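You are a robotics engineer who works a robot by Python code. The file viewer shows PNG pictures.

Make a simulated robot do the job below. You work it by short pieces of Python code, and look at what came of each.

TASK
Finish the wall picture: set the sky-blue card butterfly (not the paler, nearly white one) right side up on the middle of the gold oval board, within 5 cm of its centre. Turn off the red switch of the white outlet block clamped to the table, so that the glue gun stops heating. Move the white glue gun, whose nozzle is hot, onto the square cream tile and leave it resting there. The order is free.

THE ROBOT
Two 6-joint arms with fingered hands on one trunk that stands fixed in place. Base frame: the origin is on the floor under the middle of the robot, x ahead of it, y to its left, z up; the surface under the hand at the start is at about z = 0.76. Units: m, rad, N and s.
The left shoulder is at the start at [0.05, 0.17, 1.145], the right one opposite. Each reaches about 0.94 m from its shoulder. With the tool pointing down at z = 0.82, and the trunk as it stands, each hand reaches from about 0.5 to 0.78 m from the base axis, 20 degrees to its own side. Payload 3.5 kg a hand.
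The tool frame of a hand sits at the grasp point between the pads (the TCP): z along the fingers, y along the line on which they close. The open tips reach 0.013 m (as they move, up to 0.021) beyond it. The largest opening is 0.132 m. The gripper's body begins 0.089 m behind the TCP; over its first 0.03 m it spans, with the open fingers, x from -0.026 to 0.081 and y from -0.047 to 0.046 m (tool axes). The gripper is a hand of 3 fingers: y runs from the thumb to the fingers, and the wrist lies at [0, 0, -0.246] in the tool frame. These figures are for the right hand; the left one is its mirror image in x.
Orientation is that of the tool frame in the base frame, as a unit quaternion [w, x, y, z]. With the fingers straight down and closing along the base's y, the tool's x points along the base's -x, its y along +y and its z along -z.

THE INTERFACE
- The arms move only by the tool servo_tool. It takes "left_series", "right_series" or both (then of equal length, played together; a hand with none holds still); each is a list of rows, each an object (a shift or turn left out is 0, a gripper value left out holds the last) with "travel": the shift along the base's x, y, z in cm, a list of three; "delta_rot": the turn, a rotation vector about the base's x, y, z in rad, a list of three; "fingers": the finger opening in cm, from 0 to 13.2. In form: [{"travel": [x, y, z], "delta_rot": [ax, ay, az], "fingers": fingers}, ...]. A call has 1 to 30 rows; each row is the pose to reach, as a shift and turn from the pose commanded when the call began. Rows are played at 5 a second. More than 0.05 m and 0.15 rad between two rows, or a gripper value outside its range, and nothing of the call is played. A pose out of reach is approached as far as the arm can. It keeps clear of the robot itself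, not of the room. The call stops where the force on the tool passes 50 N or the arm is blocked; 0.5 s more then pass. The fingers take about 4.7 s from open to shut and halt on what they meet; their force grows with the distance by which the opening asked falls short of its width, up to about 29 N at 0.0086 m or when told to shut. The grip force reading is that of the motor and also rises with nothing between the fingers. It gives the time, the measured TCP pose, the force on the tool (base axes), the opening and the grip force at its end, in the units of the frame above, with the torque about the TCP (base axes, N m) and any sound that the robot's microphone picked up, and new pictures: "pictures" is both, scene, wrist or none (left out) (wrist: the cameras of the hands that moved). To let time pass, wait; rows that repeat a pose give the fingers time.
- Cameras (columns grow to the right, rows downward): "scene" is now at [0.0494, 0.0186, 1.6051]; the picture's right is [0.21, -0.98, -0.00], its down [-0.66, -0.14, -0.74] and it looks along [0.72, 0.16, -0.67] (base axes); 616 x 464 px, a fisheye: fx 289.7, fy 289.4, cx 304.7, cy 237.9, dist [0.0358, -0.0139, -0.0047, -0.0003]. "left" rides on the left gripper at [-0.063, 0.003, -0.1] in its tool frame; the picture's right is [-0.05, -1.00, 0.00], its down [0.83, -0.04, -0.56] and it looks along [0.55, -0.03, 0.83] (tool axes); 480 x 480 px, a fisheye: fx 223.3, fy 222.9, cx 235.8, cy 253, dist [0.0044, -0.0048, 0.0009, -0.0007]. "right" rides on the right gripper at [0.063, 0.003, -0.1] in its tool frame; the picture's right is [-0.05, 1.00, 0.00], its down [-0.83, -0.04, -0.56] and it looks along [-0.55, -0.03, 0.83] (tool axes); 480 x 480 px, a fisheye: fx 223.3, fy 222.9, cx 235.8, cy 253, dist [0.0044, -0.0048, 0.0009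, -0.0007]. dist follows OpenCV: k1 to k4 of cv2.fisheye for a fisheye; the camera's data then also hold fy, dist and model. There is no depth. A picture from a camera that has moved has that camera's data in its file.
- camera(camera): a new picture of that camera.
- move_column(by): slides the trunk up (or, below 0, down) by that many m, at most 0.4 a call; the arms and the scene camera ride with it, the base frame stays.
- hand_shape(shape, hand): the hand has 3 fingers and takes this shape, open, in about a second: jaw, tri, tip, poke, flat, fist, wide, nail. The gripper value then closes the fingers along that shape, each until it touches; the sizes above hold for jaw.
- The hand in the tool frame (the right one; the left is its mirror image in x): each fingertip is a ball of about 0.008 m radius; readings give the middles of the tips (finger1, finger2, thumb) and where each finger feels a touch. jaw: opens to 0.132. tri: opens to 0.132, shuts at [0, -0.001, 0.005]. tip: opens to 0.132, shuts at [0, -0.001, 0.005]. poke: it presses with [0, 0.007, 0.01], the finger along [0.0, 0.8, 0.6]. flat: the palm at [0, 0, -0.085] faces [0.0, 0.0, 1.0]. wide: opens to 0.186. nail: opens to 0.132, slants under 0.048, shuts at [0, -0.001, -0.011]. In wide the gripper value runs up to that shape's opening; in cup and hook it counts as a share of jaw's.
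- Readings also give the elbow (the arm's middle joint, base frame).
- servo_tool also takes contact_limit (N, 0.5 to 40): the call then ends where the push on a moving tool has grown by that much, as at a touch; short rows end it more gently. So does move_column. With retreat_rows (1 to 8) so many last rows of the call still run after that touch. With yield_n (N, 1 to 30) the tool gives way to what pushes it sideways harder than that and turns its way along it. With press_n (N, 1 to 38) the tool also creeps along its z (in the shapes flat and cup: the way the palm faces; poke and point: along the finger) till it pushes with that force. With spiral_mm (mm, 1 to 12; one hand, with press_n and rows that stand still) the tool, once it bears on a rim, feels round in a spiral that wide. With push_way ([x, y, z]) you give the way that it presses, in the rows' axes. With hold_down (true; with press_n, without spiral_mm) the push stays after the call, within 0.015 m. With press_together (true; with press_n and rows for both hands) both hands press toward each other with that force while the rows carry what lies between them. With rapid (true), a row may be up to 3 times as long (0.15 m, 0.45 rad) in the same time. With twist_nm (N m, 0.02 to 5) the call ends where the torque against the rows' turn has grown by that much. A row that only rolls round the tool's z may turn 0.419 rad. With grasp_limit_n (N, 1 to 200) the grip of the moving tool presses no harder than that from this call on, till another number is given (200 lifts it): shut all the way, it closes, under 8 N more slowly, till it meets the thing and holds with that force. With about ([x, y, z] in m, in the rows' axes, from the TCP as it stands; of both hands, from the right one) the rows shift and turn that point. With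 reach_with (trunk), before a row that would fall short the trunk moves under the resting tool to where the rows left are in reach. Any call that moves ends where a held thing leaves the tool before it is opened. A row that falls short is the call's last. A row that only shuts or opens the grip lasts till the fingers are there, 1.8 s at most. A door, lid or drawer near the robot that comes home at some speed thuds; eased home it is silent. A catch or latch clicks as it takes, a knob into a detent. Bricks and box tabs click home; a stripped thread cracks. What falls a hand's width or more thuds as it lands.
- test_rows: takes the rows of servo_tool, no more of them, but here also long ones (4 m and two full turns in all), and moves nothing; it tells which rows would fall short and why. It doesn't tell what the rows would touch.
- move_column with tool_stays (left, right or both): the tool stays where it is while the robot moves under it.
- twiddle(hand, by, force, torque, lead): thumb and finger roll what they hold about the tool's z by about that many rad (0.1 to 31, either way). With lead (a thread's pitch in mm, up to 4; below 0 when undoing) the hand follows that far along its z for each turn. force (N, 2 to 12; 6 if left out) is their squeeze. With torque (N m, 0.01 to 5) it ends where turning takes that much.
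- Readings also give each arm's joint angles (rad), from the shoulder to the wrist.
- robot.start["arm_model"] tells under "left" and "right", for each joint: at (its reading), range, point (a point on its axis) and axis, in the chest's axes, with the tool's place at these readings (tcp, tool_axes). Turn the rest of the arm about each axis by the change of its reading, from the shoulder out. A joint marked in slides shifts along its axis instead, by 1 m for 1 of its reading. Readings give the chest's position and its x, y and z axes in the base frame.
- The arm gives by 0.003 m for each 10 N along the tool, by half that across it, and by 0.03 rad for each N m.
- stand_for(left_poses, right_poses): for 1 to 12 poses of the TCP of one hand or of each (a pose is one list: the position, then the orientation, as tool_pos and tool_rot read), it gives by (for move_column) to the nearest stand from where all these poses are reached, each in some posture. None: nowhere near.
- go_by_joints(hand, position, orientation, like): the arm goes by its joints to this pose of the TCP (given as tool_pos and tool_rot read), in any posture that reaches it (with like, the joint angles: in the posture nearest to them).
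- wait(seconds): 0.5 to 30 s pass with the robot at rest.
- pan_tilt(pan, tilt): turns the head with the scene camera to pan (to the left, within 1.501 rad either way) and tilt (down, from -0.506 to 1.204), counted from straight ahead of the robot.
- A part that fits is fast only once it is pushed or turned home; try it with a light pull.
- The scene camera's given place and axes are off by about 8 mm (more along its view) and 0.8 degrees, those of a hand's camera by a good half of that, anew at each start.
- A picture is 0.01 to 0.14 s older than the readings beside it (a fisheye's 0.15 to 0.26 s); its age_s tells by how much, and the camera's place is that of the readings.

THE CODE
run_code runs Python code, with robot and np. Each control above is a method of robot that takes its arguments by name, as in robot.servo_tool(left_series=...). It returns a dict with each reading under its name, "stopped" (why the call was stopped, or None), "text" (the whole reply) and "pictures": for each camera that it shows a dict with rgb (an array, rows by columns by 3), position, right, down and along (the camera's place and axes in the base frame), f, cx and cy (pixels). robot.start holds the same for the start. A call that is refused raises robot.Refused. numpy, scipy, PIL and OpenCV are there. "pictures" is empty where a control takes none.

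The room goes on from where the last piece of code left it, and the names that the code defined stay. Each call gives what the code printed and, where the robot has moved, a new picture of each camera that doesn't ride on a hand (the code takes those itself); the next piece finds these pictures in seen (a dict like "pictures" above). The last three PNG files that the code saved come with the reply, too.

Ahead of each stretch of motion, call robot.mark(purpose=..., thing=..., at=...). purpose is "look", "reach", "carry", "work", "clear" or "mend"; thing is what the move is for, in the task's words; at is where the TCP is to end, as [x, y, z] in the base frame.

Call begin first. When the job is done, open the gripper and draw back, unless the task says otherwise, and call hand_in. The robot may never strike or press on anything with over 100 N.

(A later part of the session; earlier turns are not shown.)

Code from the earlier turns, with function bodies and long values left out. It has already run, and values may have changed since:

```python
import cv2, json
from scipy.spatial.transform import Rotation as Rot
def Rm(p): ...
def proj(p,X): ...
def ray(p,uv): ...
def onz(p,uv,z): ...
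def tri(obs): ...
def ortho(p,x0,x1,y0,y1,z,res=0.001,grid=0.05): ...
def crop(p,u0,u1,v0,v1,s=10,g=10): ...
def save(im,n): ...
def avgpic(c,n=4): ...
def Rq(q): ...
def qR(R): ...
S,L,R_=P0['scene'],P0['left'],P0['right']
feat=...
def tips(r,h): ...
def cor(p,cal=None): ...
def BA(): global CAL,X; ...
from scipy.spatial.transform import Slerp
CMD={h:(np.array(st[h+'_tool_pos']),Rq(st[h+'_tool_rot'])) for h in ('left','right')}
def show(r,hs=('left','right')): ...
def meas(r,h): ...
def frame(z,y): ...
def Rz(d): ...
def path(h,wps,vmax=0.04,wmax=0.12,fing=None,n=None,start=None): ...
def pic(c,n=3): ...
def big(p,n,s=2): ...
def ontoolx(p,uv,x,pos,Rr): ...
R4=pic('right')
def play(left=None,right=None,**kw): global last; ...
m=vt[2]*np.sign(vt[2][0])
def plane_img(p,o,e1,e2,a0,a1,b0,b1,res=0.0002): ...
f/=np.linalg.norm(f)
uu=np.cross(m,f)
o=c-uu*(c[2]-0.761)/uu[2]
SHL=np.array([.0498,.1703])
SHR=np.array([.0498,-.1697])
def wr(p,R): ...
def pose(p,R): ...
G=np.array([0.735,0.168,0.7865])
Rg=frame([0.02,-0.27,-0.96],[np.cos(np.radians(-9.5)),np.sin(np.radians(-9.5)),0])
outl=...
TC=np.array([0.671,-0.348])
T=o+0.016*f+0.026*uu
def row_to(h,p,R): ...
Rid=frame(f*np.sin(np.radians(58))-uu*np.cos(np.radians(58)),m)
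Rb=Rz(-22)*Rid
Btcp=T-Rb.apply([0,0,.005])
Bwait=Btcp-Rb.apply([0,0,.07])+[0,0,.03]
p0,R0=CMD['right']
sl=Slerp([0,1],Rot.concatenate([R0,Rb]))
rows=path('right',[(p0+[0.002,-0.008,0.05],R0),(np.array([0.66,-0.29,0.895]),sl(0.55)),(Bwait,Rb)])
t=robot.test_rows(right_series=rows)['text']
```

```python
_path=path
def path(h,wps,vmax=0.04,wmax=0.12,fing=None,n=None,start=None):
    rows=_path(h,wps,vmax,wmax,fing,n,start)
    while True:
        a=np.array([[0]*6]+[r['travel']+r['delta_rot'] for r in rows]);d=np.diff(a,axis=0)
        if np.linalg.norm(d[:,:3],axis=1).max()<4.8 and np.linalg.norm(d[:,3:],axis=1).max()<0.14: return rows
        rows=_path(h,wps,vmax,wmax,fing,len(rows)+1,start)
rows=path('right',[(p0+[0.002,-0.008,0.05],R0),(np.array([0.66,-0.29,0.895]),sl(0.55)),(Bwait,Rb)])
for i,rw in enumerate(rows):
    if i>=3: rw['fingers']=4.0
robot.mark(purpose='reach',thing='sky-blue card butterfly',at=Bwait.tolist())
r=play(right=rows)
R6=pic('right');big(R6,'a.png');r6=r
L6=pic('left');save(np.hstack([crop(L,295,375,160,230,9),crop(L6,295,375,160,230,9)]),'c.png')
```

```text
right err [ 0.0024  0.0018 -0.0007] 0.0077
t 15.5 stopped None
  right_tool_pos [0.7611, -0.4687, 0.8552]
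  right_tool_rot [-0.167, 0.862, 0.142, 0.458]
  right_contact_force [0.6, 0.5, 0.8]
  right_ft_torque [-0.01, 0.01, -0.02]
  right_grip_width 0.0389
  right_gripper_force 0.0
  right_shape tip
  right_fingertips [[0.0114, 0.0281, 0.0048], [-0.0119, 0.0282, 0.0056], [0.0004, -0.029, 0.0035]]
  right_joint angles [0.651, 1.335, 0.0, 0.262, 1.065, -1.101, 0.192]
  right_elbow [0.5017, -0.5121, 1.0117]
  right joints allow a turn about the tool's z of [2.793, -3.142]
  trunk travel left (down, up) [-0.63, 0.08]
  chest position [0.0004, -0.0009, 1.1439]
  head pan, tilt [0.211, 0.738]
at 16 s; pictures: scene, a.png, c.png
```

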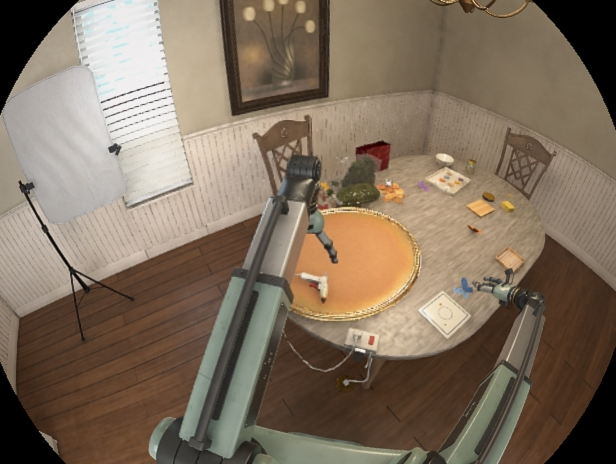

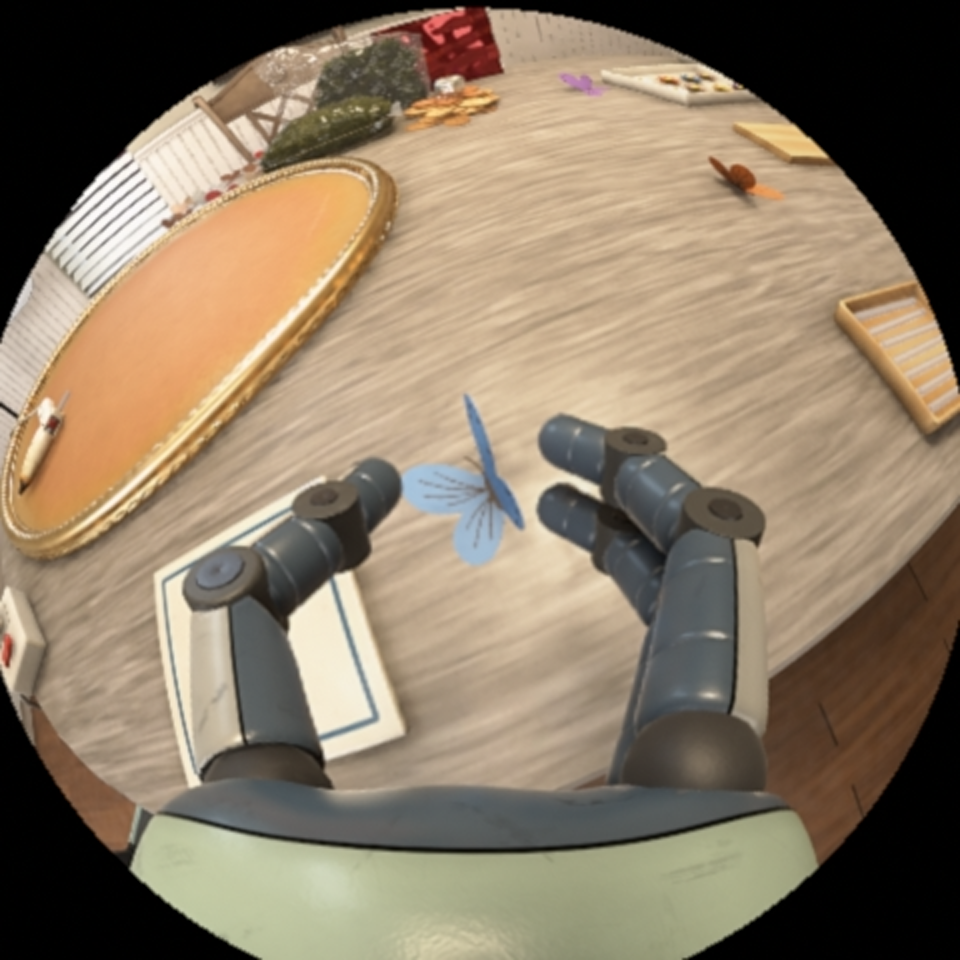

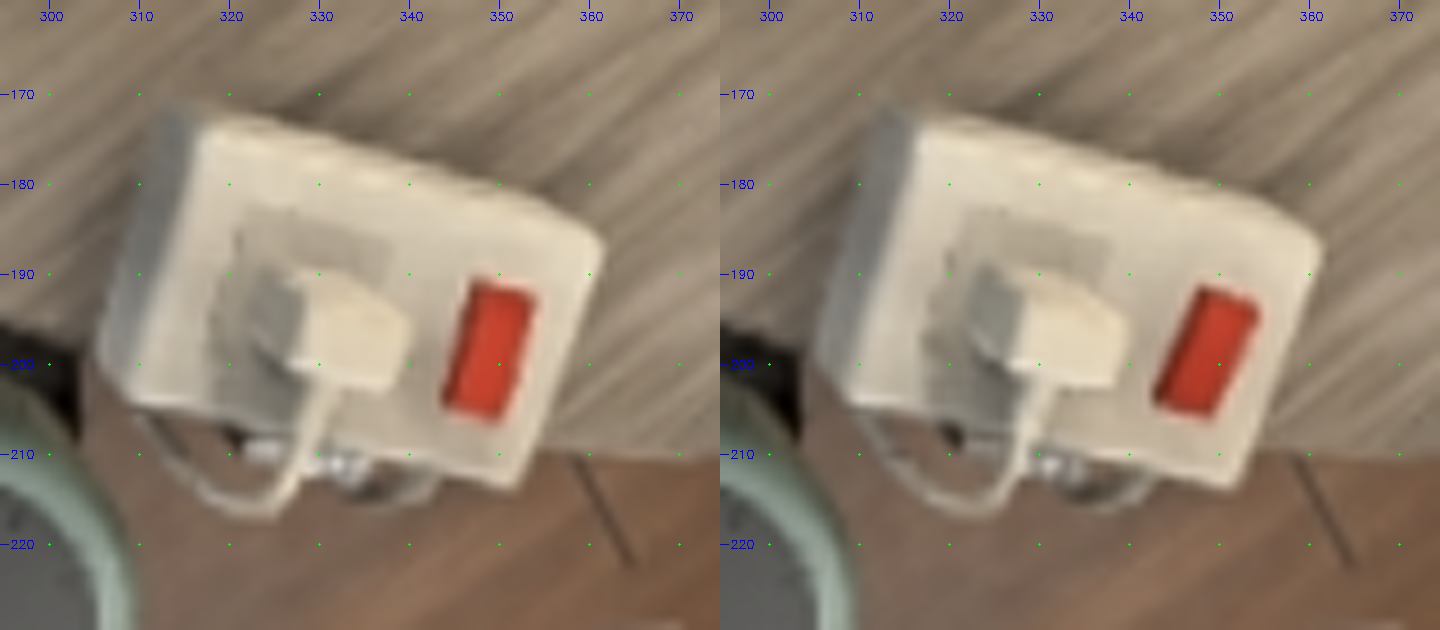

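```python
yc=np.array([np.cos(np.radians(-9.5)),np.sin(np.radians(-9.5)),0]);hd=Rz(-90).apply(yc)
Rg=frame(hd*np.sin(np.radians(20))+yc*0.045+[0,0,-np.cos(np.radians(20))],yc)
thd=58
pts=Rz(thd-45).apply(np.c_[outl,np.zeros(len(outl))])[:,:2]
off=-(pts.max(0)+pts.min(0))/2+[0.008,0.011]
Gp=np.r_[TC+Rz(45).apply(np.r_[off,0])[:2],.787];Rp=Rz(thd)*Rg
print((pts+off).round(3),Gp,np.linalg.norm(wr(Gp,Rp)[:2]-SHL),np.linalg.norm(wr(G,Rg)[:2]-SHL))
Ghov=G-Rg.apply([0,0,.075])
rows=path('left',[(Ghov+[0,0,.16],Rg)],fing=4.8)
t=robot.test_rows(left_series=rows)['text'];print(len(rows),t)
if t.startswith('every'):
    robot.mark(purpose='reach',thing='white glue gun',at=Ghov.tolist())
    r=play(left=rows)
    L7=pic('left')
    r=robot.move_column(by=-0.16,tool_stays='right');last=r;show(r)
    for h in CMD: CMD[h]=meas(r,h)
    L8=pic('left');big(L7,'a.png');big(L8,'b.png');r8=r
```

```text
[[-0.06  -0.051]
 [-0.031 -0.053]
 [ 0.022 -0.036]
 [ 0.052 -0.023]
 [ 0.076 -0.005]
 [ 0.075  0.   ]
 [ 0.036  0.075]
 [ 0.01   0.064]] [ 0.65923989 -0.30153596  0.787     ] 0.6861707501585944 0.6930839980502957
17 left hand would fall short: row 17 (row 17: joint 3 at its end (1 is at the shoulder); short by 0.007 m and 0.052 rad; no clear posture reaches the last pose from here; it does with the tool turned by [-0.035, -0.244, 0.087] rad about the base axes; with reach_with the robot looks for a place from which the rows are in reach)
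left fingertips at the last pose, as now bent (base frame): [[0.807, 0.17, 1.02], [0.811, 0.193, 1.012], [0.662, 0.204, 1.011]]
at 16 s; pictures: scene
```

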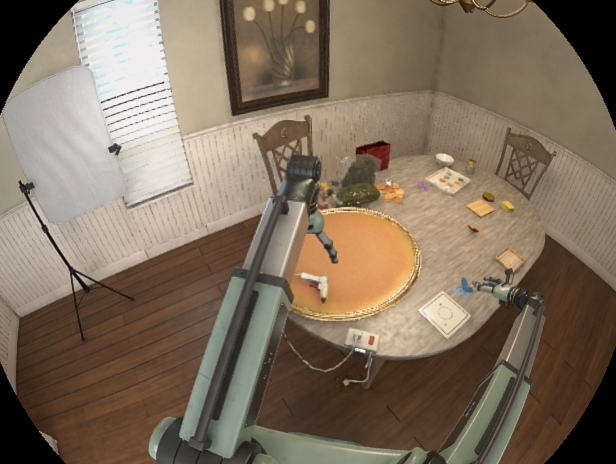

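```python
Rg=frame(hd*np.sin(np.radians(19.5))+yc*0.06+[0,0,-np.cos(np.radians(19.5))],yc);Rp=Rz(thd)*Rg
print(np.linalg.norm(wr(Gp,Rp)[:2]-SHL),np.linalg.norm(wr(G,Rg)[:2]-SHL))
Ghov=G+[-0.008,0.012,0.065]
rows=path('left',[(Ghov+[0,0,.16],Rg)],fing=4.8)
t=robot.test_rows(left_series=rows)['text'];print(len(rows),t)
if t.startswith('every'):
    robot.mark(purpose='reach',thing='white glue gun',at=Ghov.tolist())
    r=play(left=rows)
    L7=pic('left')
    r=robot.move_column(by=-0.16,tool_stays='right');last=r;show(r)
    for h in CMD: CMD[h]=meas(r,h)
    L8=pic('left');big(L7,'a.png');big(L8,'b.png');r8=r
```

```text
0.6880496491285002 0.6889725983942803
17 every row is in reach
left fingertips at the last pose, as now bent (base frame): [[0.798, 0.157, 1.016], [0.802, 0.179, 1.008], [0.653, 0.19, 1.004]]
left err [-0.0004  0.0002  0.0002] 0.005
t 20.1 stopped None
  left_tool_pos [0.7266, 0.1802, 1.0117]
  left_tool_rot [0.133, 0.747, 0.642, -0.11]
  left_contact_force [-0.3, -0.1, 1.0]
  left_ft_torque [0.01, -0.01, 0.0]
  left_grip_width 0.047
  left_gripper_force 0.0
  left_shape jaw
  left_fingertips [[-0.0127, 0.0311, 0.0043], [0.0122, 0.0309, 0.0059], [0.0003, -0.0333, 0.004]]
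  left_joint angles [0.14, 1.717, 0.0, 0.269, 0.351, -1.751, -0.234]
  left_elbow [0.6275, 0.2496, 1.2324]
  left joints allow a turn about the tool's z of [2.618, -3.142]
  trunk travel left (down, up) [-0.63, 0.08]
  chest position [0.0005, -0.0008, 1.1439]
  head pan, tilt [0.211, 0.738]
t 23.2 stopped None
  left_tool_pos [0.726, 0.1798, 0.8535]
  left_tool_rot [0.133, 0.747, 0.642, -0.11]
  left_contact_force [-0.3, 0.7, 0.4]
  left_ft_torque [0.01, 0.0, 0.01]
  left_grip_width 0.047
  left_gripper_force 0.0
  left_shape jaw
  left_fingertips [[-0.0127, 0.0311, 0.0043], [0.0122, 0.0309, 0.0059], [0.0003, -0.0333, 0.004]]
  left_joint angles [0.14, 1.719, 0.0, 0.269, 0.351, -1.752, -0.232]
  left_elbow [0.6268, 0.2528, 1.07]
  right_tool_pos [0.7597, -0.4686, 0.855]
  right_tool_rot [-0.167, 0.862, 0.142, 0.457]
  right_contact_force [-0.1, 0.0, 0.0]
  right_ft_torque [0.02, -0.01, 0.01]
  right_grip_width 0.0389
  right_gripper_force 0.1
  right_shape tip
  right_fingertips [[0.0114, 0.0281, 0.0048], [-0.0119, 0.0282, 0.0056], [0.0004, -0.029, 0.0035]]
  right_joint angles [0.649, 1.576, 0.0, 0.243, 0.976, -1.227, 0.415]
  right_elbow [0.4957, -0.5098, 0.9866]
  trunk travel left (down, up) [-0.47, 0.24]
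  chest position [0.0002, -0.0004, 0.9829]
  head pan, tilt [0.211, 0.738]
at 23 s; pictures: scene, a.png, b.png
```

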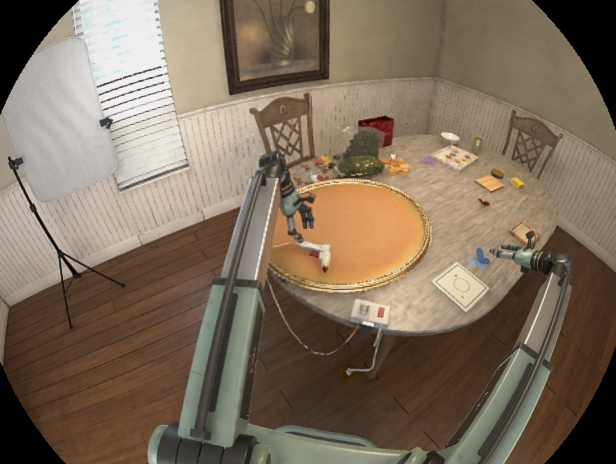

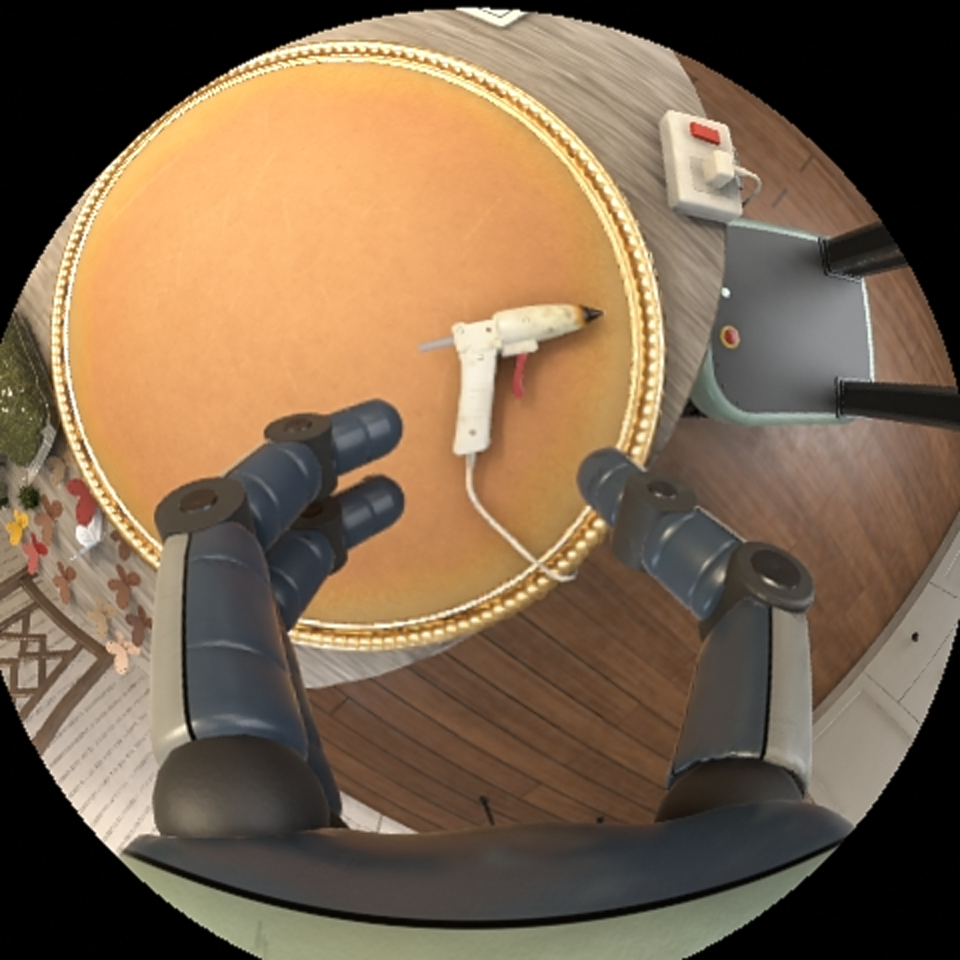

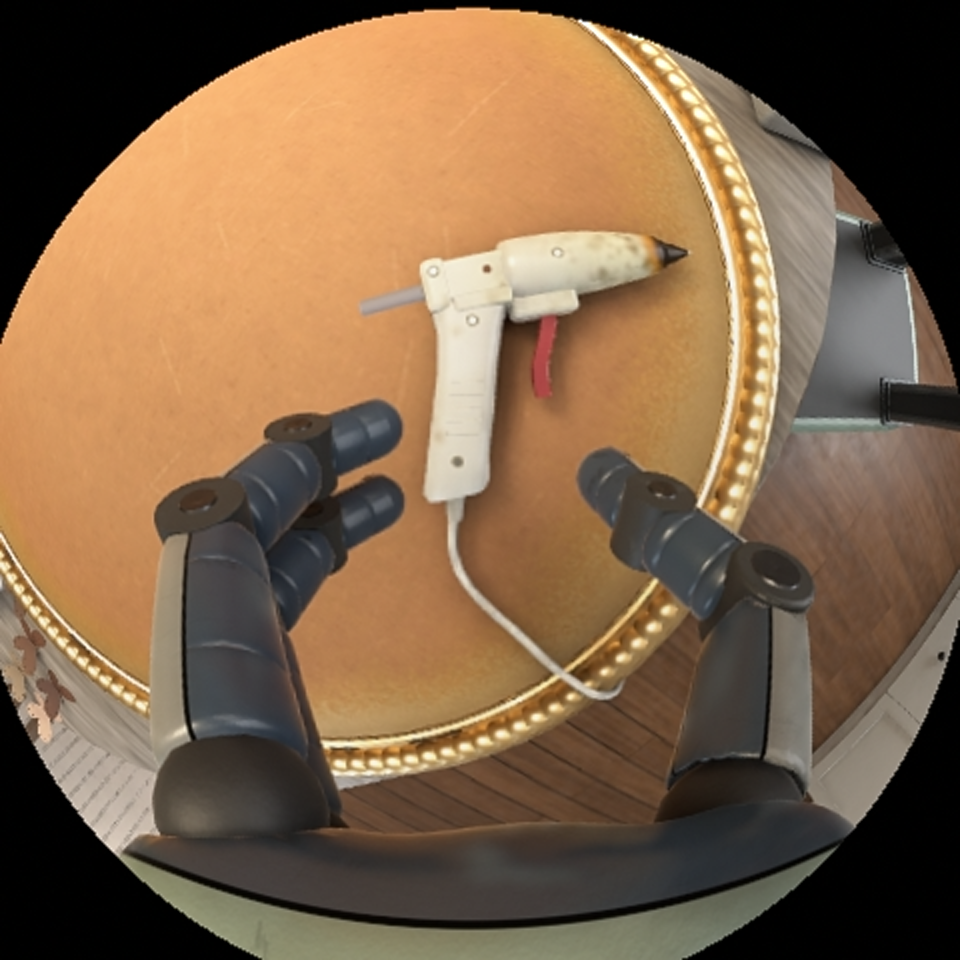

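```python
feat['hs1']=[(L,(217,57.8)),(L7,(236,216)),(L8,(228.5,230.5))]
feat['hs2']=[(L,(251.8,65)),(L8,(236,160))]
feat['screw'].append((L8,(278.2,126)))
feat['noz']+= [(L7,(301.3,156.2)),(L8,(343.2,125.8))]
feat['stick']+= [(L7,(209.3,173.3)),(L8,(179.7,154))]
feat['trig']+= [(L8,(271.3,198))]
feat['estop'].append((L7,(364.6,168.3)));feat['led'].append((L7,(362.6,145.8)))
feat['cordroot']=[(L,(207.5,57.5)),(L7,(235,226.8)),(L8,(227.5,249.5)),(S,(300.6,274.5))]
BA()
save(ortho(cor(L7),0.5,1.3,-0.35,0.45,0.78,0.001,0.1),'a.png')
save(np.hstack([ortho(cor(p),0.61,0.79,0.06,0.24,0.783,0.00025,0.02) for p in (L8,L)]),'b.png')
def enh(im):
    g=im.astype(np.float32).mean(2);return np.clip(128+10*(g-cv2.GaussianBlur(g,(0,0),15)),0,255).astype(np.uint8)
save(np.hstack([enh(ortho(cor(p),0.66,0.86,-0.06,0.06,0.768,0.00025,0)) for p in (L8,R4,L)]),'c.png')
```

```text
cost 25.82070669636807
scene [ 0.0003 -0.0038  0.0012 -0.0053  0.0162 -0.0043]
left [-0.0035  0.0025  0.0014  0.0004  0.0006  0.0015]
right [ 0.0017  0.0012 -0.0081 -0.0005  0.0102  0.0017]
t_l [ 0.6719 -0.2574  0.7646] [[-0.5, 0.1], [-0.2, 0.1], [0.0, 0.0]]
t_n [ 0.5816 -0.3488  0.7646] [[0.0, -0.0], [-0.0, 0.1], [-0.2, 0.1]]
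t_r [ 0.6725 -0.4393  0.7646] [[-0.0, 0.3], [0.1, -0.0], [0.3, -0.1]]
t_fo [ 0.778  -0.3476  0.7646] [[-0.1, -0.0], [-0.0, -0.0]]
t_s1 [ 0.7098 -0.3327  0.7646] [[-0.1, 0.2], [0.2, -0.1]]
t_s2 [ 0.6221 -0.3438  0.7646] [[-0.0, 0.1], [0.0, -0.0]]
sw [ 0.511  -0.0806  0.7927] [[0.5, -0.0], [-0.3, 0.6], [0.5, 0.0], [-0.3, -0.3]]
noz [0.6296 0.0969 0.7811] [[-0.1, -0.1], [0.5, -0.1], [0.3, 1.1], [-1.0, 0.0], [-0.0, 0.1]]
stick [0.7741 0.1151 0.785 ] [[-0.1, 0.3], [0.4, -0.5], [0.1, -0.0], [-0.9, 0.7], [0.1, -0.3]]
trig [0.7018 0.1605 0.7803] [[-0.3, -0.4], [-0.3, 0.1], [-0.4, 0.3], [-0.0, -0.2]]
b_fr [ 0.5389 -0.1061  0.7847] [[0.4, 0.3], [0.3, -0.1], [0.0, -0.4]]
b_fl [ 0.549  -0.005   0.7859] [[0.1, -0.3], [-0.2, 0.0], [-0.1, 0.2]]
estop [0.1999 0.0487 0.2517] [[0.0, -0.4], [-0.1, -0.0], [-0.1, -0.0], [0.2, -0.0]]
led [ 0.1995 -0.0501  0.2529] [[0.4, -0.3], [-0.0, -0.1], [-0.2, -0.1], [0.0, 0.1]]
screw [0.6925 0.1032 0.7953] [[0.2, 0.2], [0.3, -0.0], [0.2, -0.0], [-0.0, 0.1]]
bw_up [ 0.8304 -0.4311  0.7969] [[-0.0, 0.1], [-0.0, 0.0]]
bw_lo [ 0.7937 -0.3946  0.7571] [[-0.0, 0.3], [0.0, 0.1]]
t_ro [ 0.6724 -0.4547  0.7645] [[0.1, -0.0], [0.1, 0.1], [0.0, 0.3]]
notch_up [ 0.8005 -0.4523  0.778 ] [[-0.4, -0.3], [-0.1, 0.1], [-0.3, 0.0]]
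notch_lo [ 0.7819 -0.4356  0.7593] [[0.4, -0.5], [0.2, 0.1], [-0.4, -0.1]]
hs1 [0.7389 0.1837 0.7915] [[0.0, -0.0], [-0.7, -0.1], [0.3, 0.0]]
hs2 [0.7278 0.1283 0.7928] [[0.0, -0.0], [0.0, 0.0]]
cordroot [0.7422 0.2011 0.7824] [[-0.6, 0.0], [-0.6, -0.1], [0.2, -0.2], [0.0, -0.2]]
at 23 s; pictures: a.png, b.png, c.png
```

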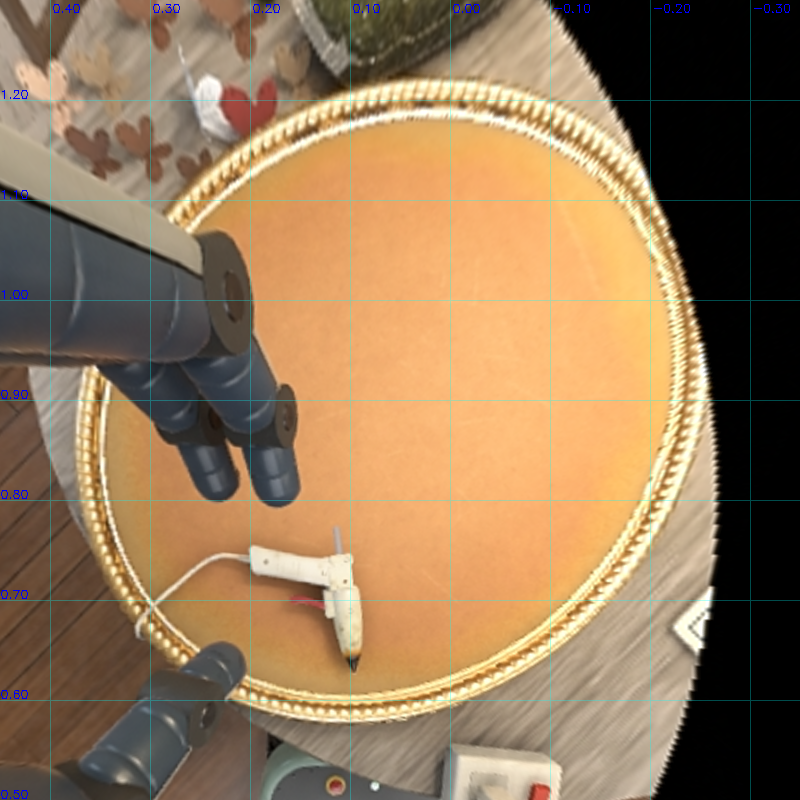

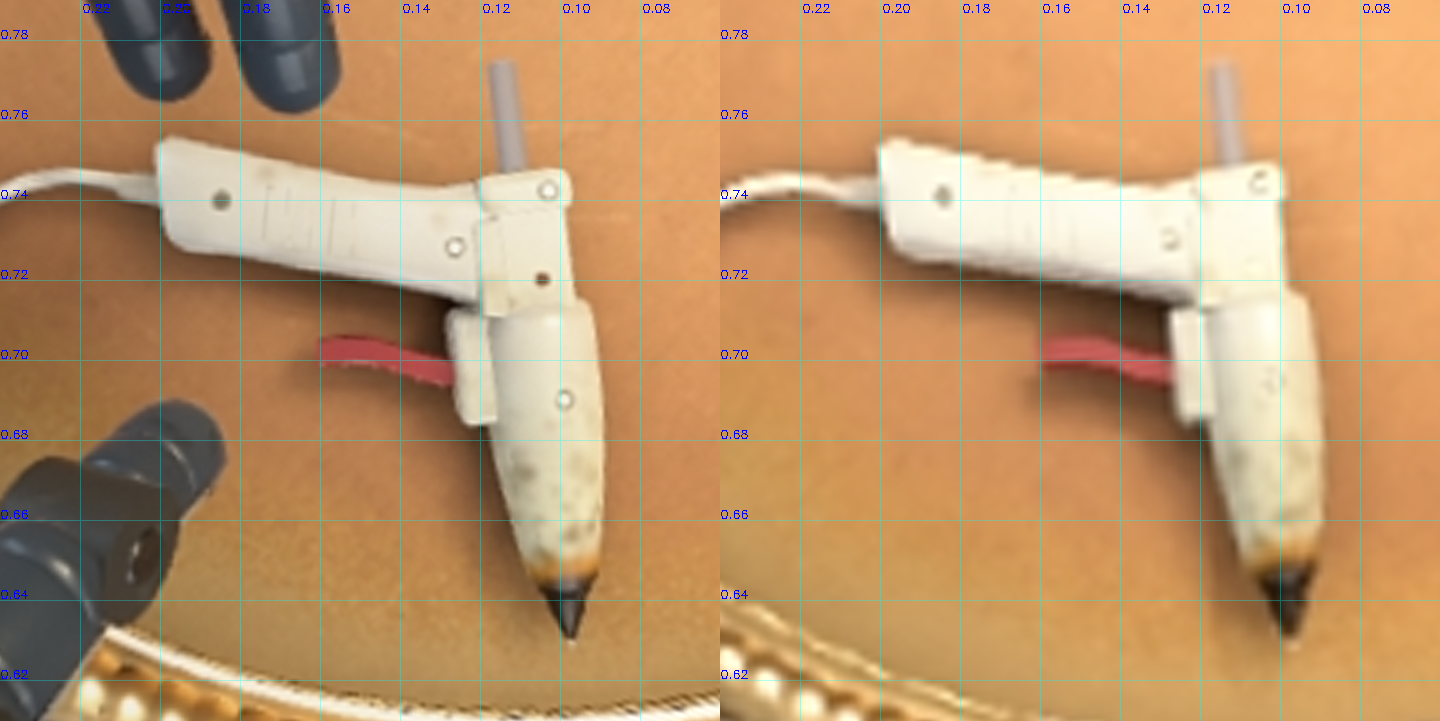

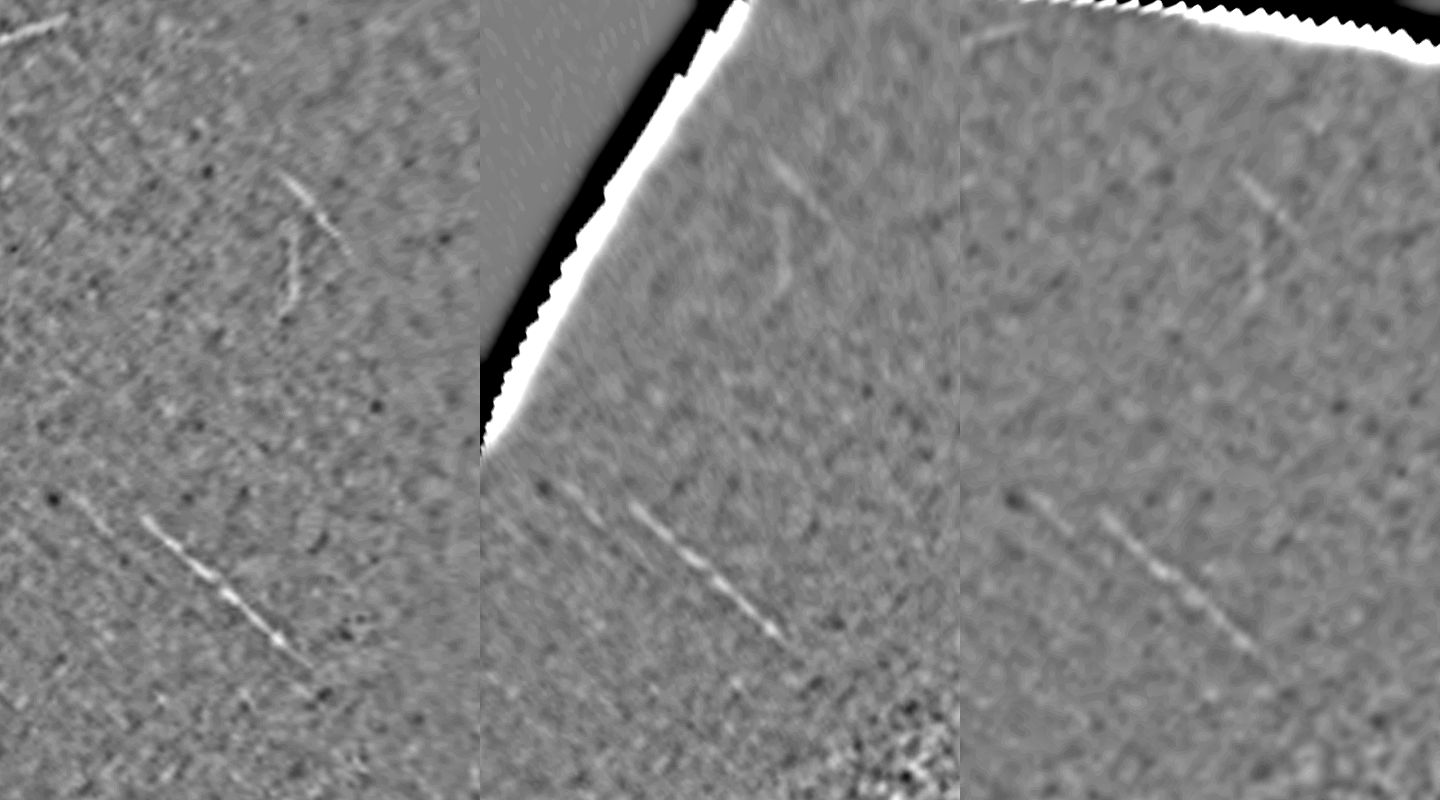

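```python
G=np.array([0.7362,0.1685,0.7865])
robot.mark(purpose='reach',thing='white glue gun',at=G.tolist())
r=play(left=path('left',[(G+[0,0.004,0.025],Rg),(G,Rg)],vmax=0.015),contact_limit=5)
print(tips(r,'left'))
L9=pic('left');big(L9,'a.png')
S9=pic('scene');save(crop(S9,270,350,200,285,10),'b.png')
```

```text
left err [ 0.001   0.0008 -0.0008] 0.0062
t 26.4 stopped None
  left_tool_pos [0.7372, 0.1693, 0.7857]
  left_tool_rot [0.133, 0.75, 0.638, -0.111]
  left_contact_force [-0.3, 0.5, 1.8]
  left_ft_torque [0.0, 0.03, 0.0]
  left_grip_width 0.047
  left_gripper_force 0.1
  left_shape jaw
  left_fingertips [[-0.0127, 0.0311, 0.0043], [0.0122, 0.0309, 0.0059], [0.0003, -0.0333, 0.004]]
  left_touch [None, [0.0162, 0.0307, 0.0139], [0.0052, -0.0378, 0.0136]]
  left_joint angles [0.12, 1.621, 0.0, 0.272, 0.346, -1.658, -0.257]
  left_elbow [0.6358, 0.2396, 1.0156]
  left joints allow a turn about the tool's z of [2.618, -3.142]
  trunk travel left (down, up) [-0.47, 0.24]
  chest position [0.0001, -0.0005, 0.9828]
  head pan, tilt [0.211, 0.738]
[[0.76586507 0.15137847 0.78773032]
 [0.76967912 0.17396684 0.7778395 ]
 [0.70439513 0.17321337 0.77991155]]
at 26 s; pictures: scene, a.png, b.png
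```

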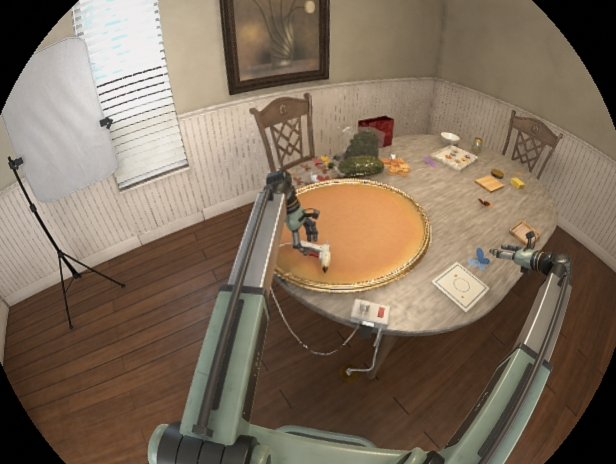

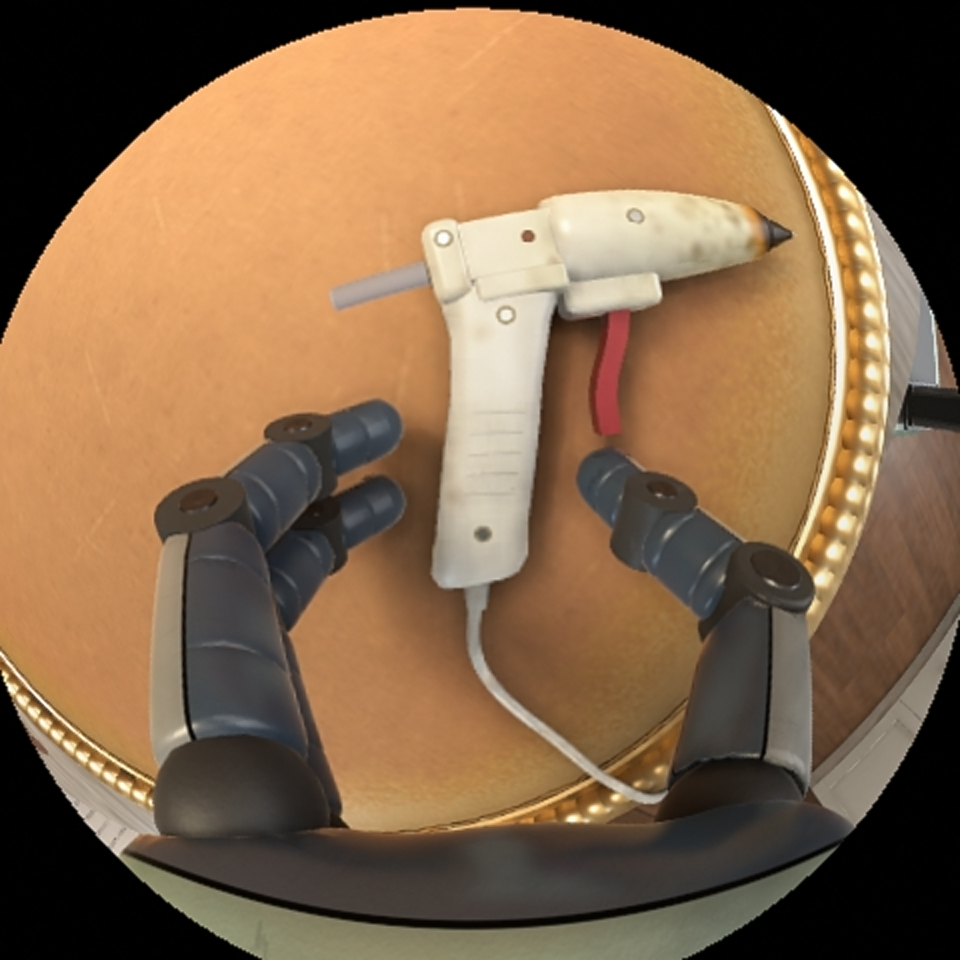

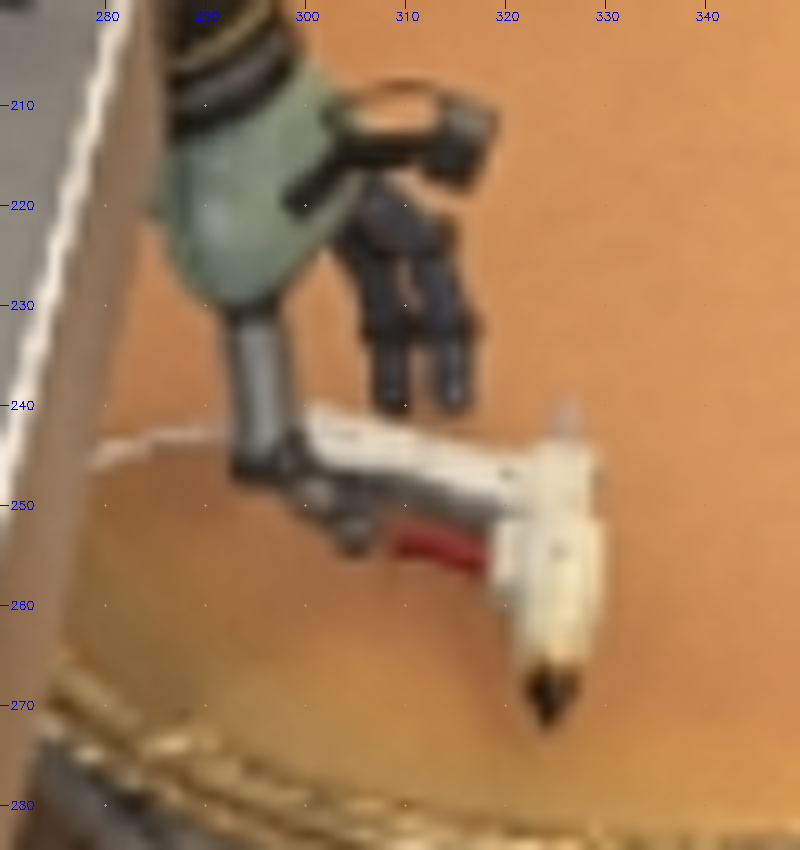

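```python
r=play(left=[{'travel':[0,0,0.1],'fingers':3.4},{'travel':[0,0,0.1],'fingers':0}])
print(tips(r,'left'));rg=r
L10=pic('left');big(L10,'a.png')
```

```text
left err [ 0.0004  0.0001 -0.002 ] 0.0062
t 28.0 stopped None
  left_tool_pos [0.7366, 0.1686, 0.7855]
  left_tool_rot [0.133, 0.75, 0.638, -0.111]
  left_contact_force [0.6, -0.7, 0.6]
  left_ft_torque [-0.03, -0.01, -0.02]
  left_grip_width 0.0206
  left_gripper_force 28.7
  left_shape jaw
  left_fingertips [[-0.0126, 0.0172, 0.0049], [0.0122, 0.0198, 0.0055], [-0.0001, -0.0167, 0.0037]]
  left_touch [[-0.011, 0.0141, 0.0041], [0.0125, 0.0148, 0.0047], [0.0001, -0.0112, 0.0054]]
  left_joint angles [0.12, 1.621, 0.0, 0.272, 0.346, -1.658, -0.257]
  left_elbow [0.636, 0.2404, 1.018]
  left joints allow a turn about the tool's z of [2.618, -3.142]
  trunk travel left (down, up) [-0.47, 0.24]
  chest position [0.0001, -0.0005, 0.9828]
  head pan, tilt [0.211, 0.738]
[[0.75156426 0.15265364 0.78612805]
 [0.75812251 0.17507008 0.77737291]
 [0.72011345 0.16975203 0.78108905]]
at 28 s; pictures: scene, a.png
```

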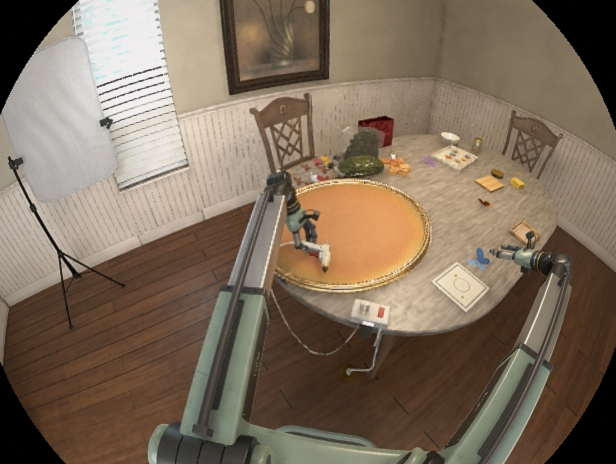

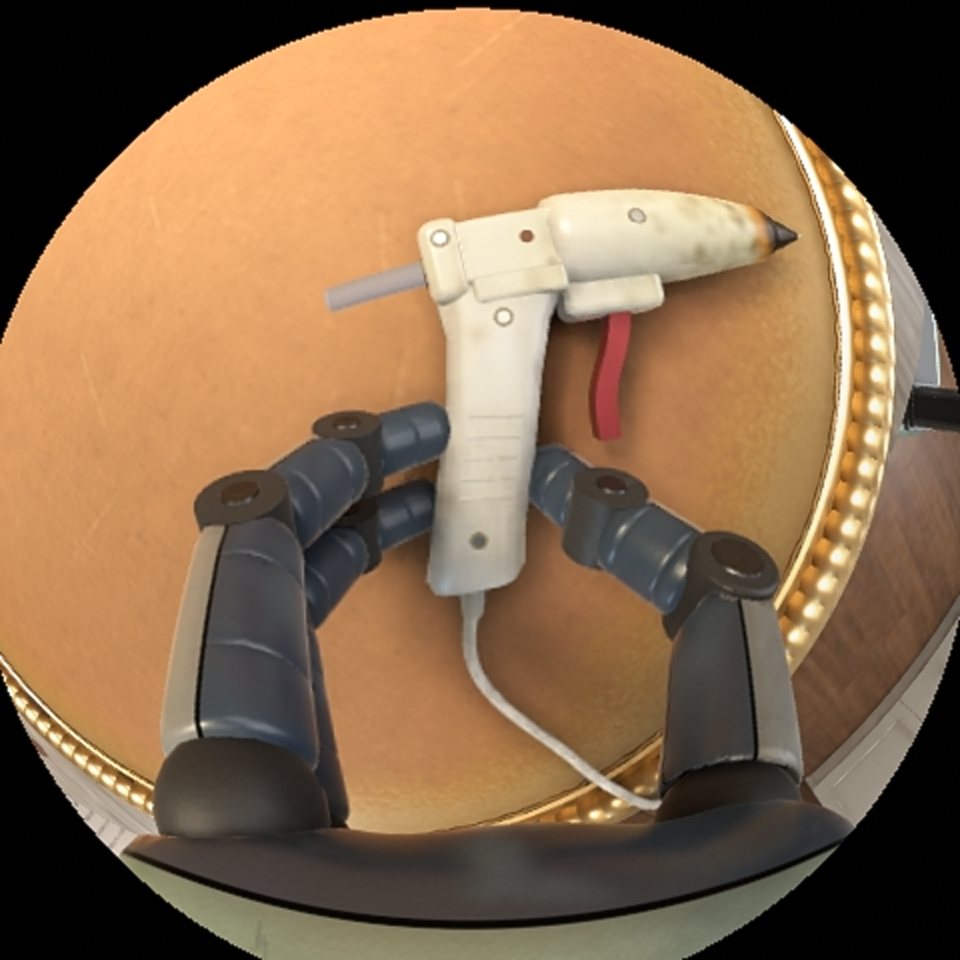

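```python
robot.mark(purpose='carry',thing='white glue gun',at=Gp.tolist())
p0,R0=CMD['left']
r=play(left=path('left',[(p0+[-0.006,-0.008,0.06],R0)],vmax=0.018))
L11=pic('left');big(L11,'a.png')
```

```text
left err [-0.0007  0.0001  0.0026] 0.0026
t 29.7 stopped None
  left_tool_pos [0.7299, 0.1607, 0.8481]
  left_tool_rot [0.132, 0.75, 0.639, -0.111]
  left_contact_force [0.0, -0.1, -1.2]
  left_ft_torque [0.01, 0.0, 0.0]
  left_grip_width 0.0204
  left_gripper_force 29.0
  left_shape jaw
  left_fingertips [[-0.0126, 0.0172, 0.0049], [0.0122, 0.0198, 0.0055], [-0.0001, -0.0167, 0.0037]]
  left_touch [[-0.0112, 0.0131, 0.0049], [0.0116, 0.0146, 0.0041], [0.0, -0.0112, 0.0044]]
  left_joint angles [0.108, 1.709, 0.0, 0.271, 0.349, -1.735, -0.215]
  left_elbow [0.6313, 0.2326, 1.0639]
  left joints allow a turn about the tool's z of [2.793, -3.142]
  trunk travel left (down, up) [-0.47, 0.24]
  chest position [0.0002, -0.0004, 0.9828]
  head pan, tilt [0.211, 0.738]
at 30 s; pictures: scene, a.png
```

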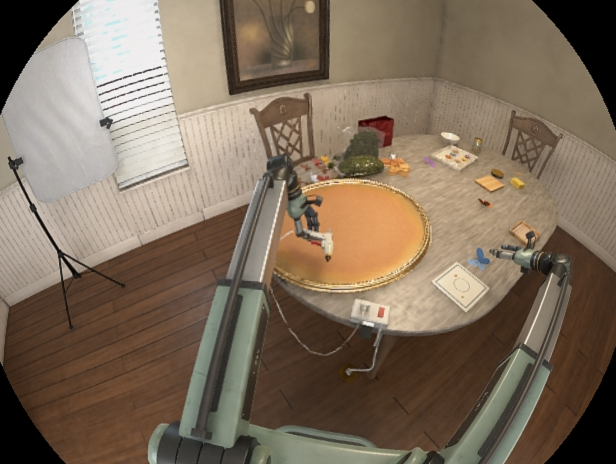

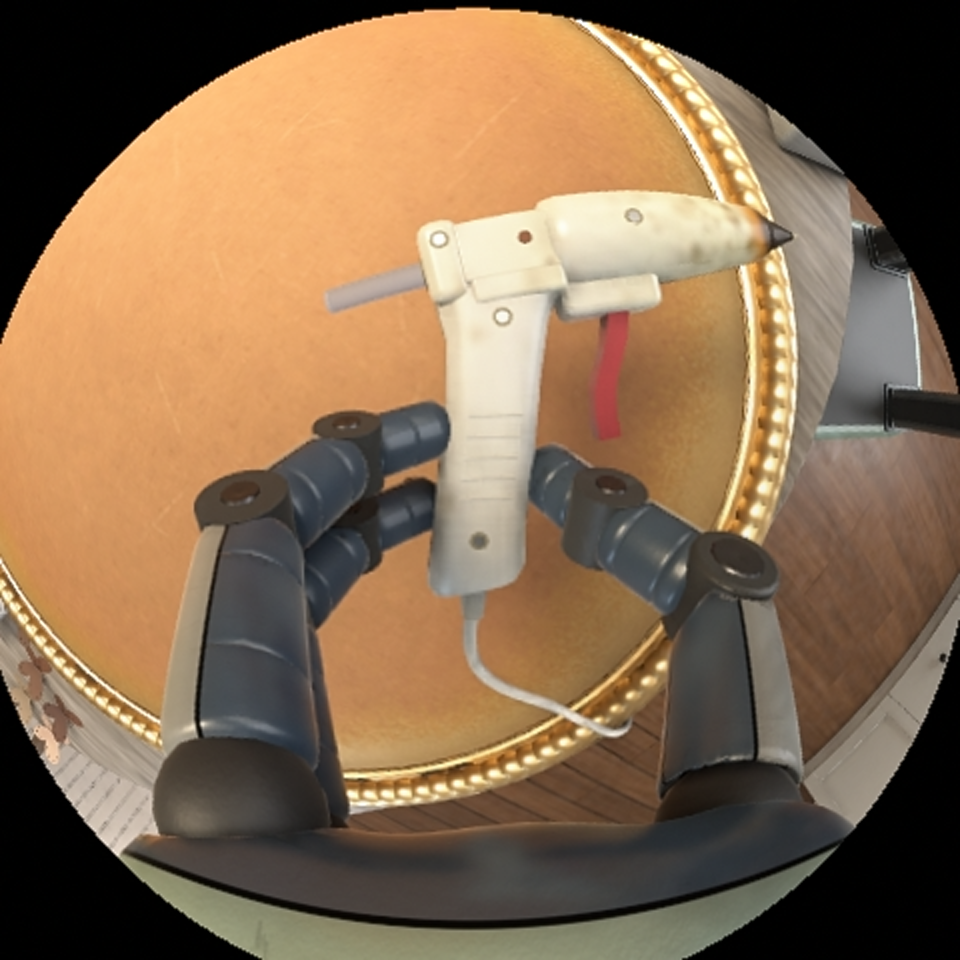

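```python
p0,R0=CMD['left'];sl=Slerp([0,1],Rot.concatenate([R0,Rp]))
rows=path('left',[(np.array([0.705,-0.05,0.86]),sl(0.5)),(np.array([0.667,-0.245,0.845]),sl(0.93)),(Gp+[0,0,0.03],Rp)],vmax=0.028)
t=robot.test_rows(left_series=rows)['text'];print(len(rows),t)
if t.startswith('every'):
    r=play(left=rows)
    L12=pic('left');big(L12,'a.png');R12=pic('right');big(R12,'b.png')
```

```text
19 every row is in reach
left fingertips at the last pose, as now bent (base frame): [[0.681, -0.296, 0.816], [0.666, -0.279, 0.808], [0.65, -0.315, 0.811]]
left err [ 0.0008  0.0012 -0.0016] 0.0079
t 34.7 stopped None
  left_tool_pos [0.66, -0.3003, 0.8154]
  left_tool_rot [0.166, 0.342, 0.924, -0.031]
  left_contact_force [0.3, 0.6, -0.8]
  left_ft_torque [0.05, 0.03, 0.02]
  left_grip_width 0.0204
  left_gripper_force 29.1
  left_shape jaw
  left_fingertips [[-0.0126, 0.0172, 0.0049], [0.0122, 0.0198, 0.0055], [-0.0001, -0.0167, 0.0037]]
  left_touch [[-0.0109, 0.0134, 0.0043], [0.0118, 0.0154, 0.0038], [-0.0005, -0.0111, 0.0051]]
  left_joint angles [-0.67, 1.665, 0.0, 0.271, -0.044, -1.326, 1.534]
  left_elbow [0.5098, -0.1935, 1.0401]
  left joints allow a turn about the tool's z of [4.538, -1.396]
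  trunk travel left (down, up) [-0.47, 0.24]
  chest position [0.0007, -0.0002, 0.9821]
  head pan, tilt [0.211, 0.738]
at 35 s; pictures: scene, a.png, b.png
```

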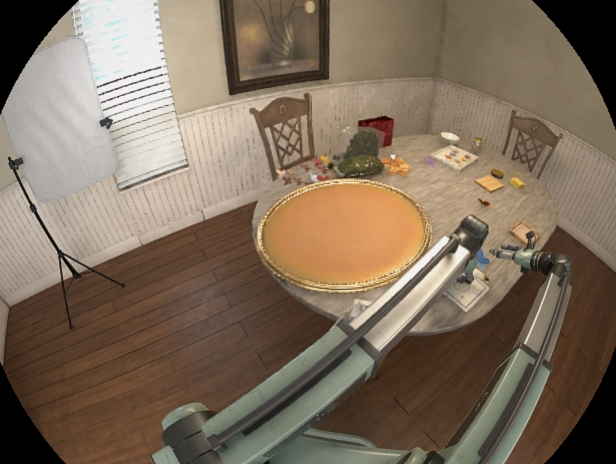

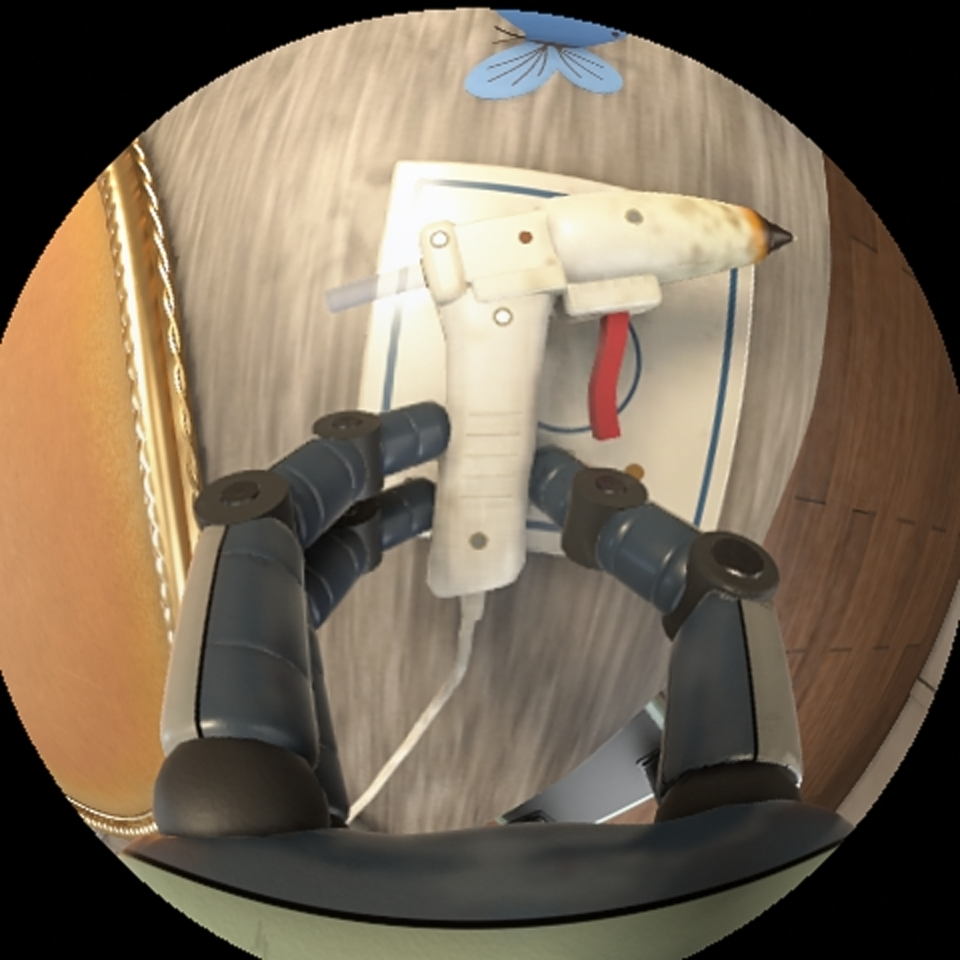

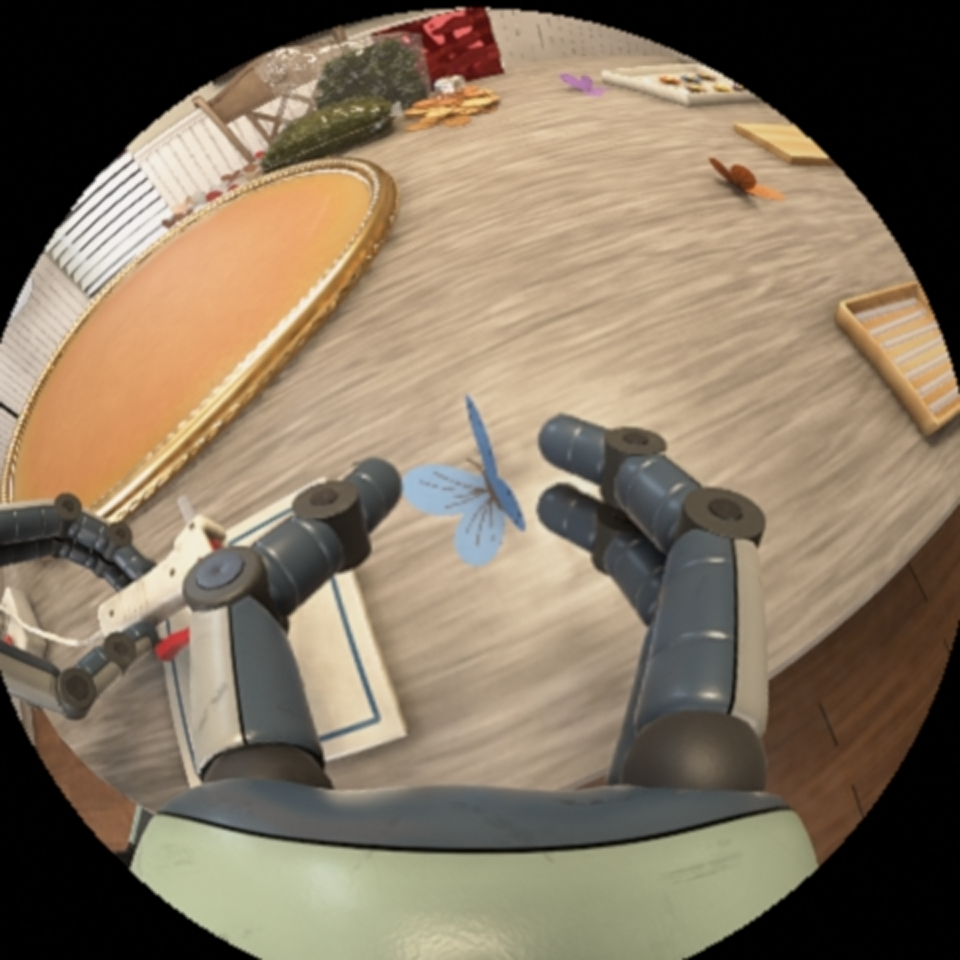

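```python
a=ortho(cor(L12),0.55,0.79,-0.47,-0.23,0.767,0.0004,0.02);b=ortho(cor(L12),0.55,0.79,-0.47,-0.23,0.811,0.0004,0.02)
tc=np.array([[ (-0.23-y)/.0004,(0.79-x)/.0004] for x,y in [TC+[.106,0],TC+[0,.106],TC-[.106,0],TC-[0,.106]]]).astype(np.int32)
for im in(a,b): cv2.polylines(im,[tc],True,(255,0,0),1)
save(np.hstack([a,b]),'a.png')
```

```text
at 35 s; pictures: a.png
```

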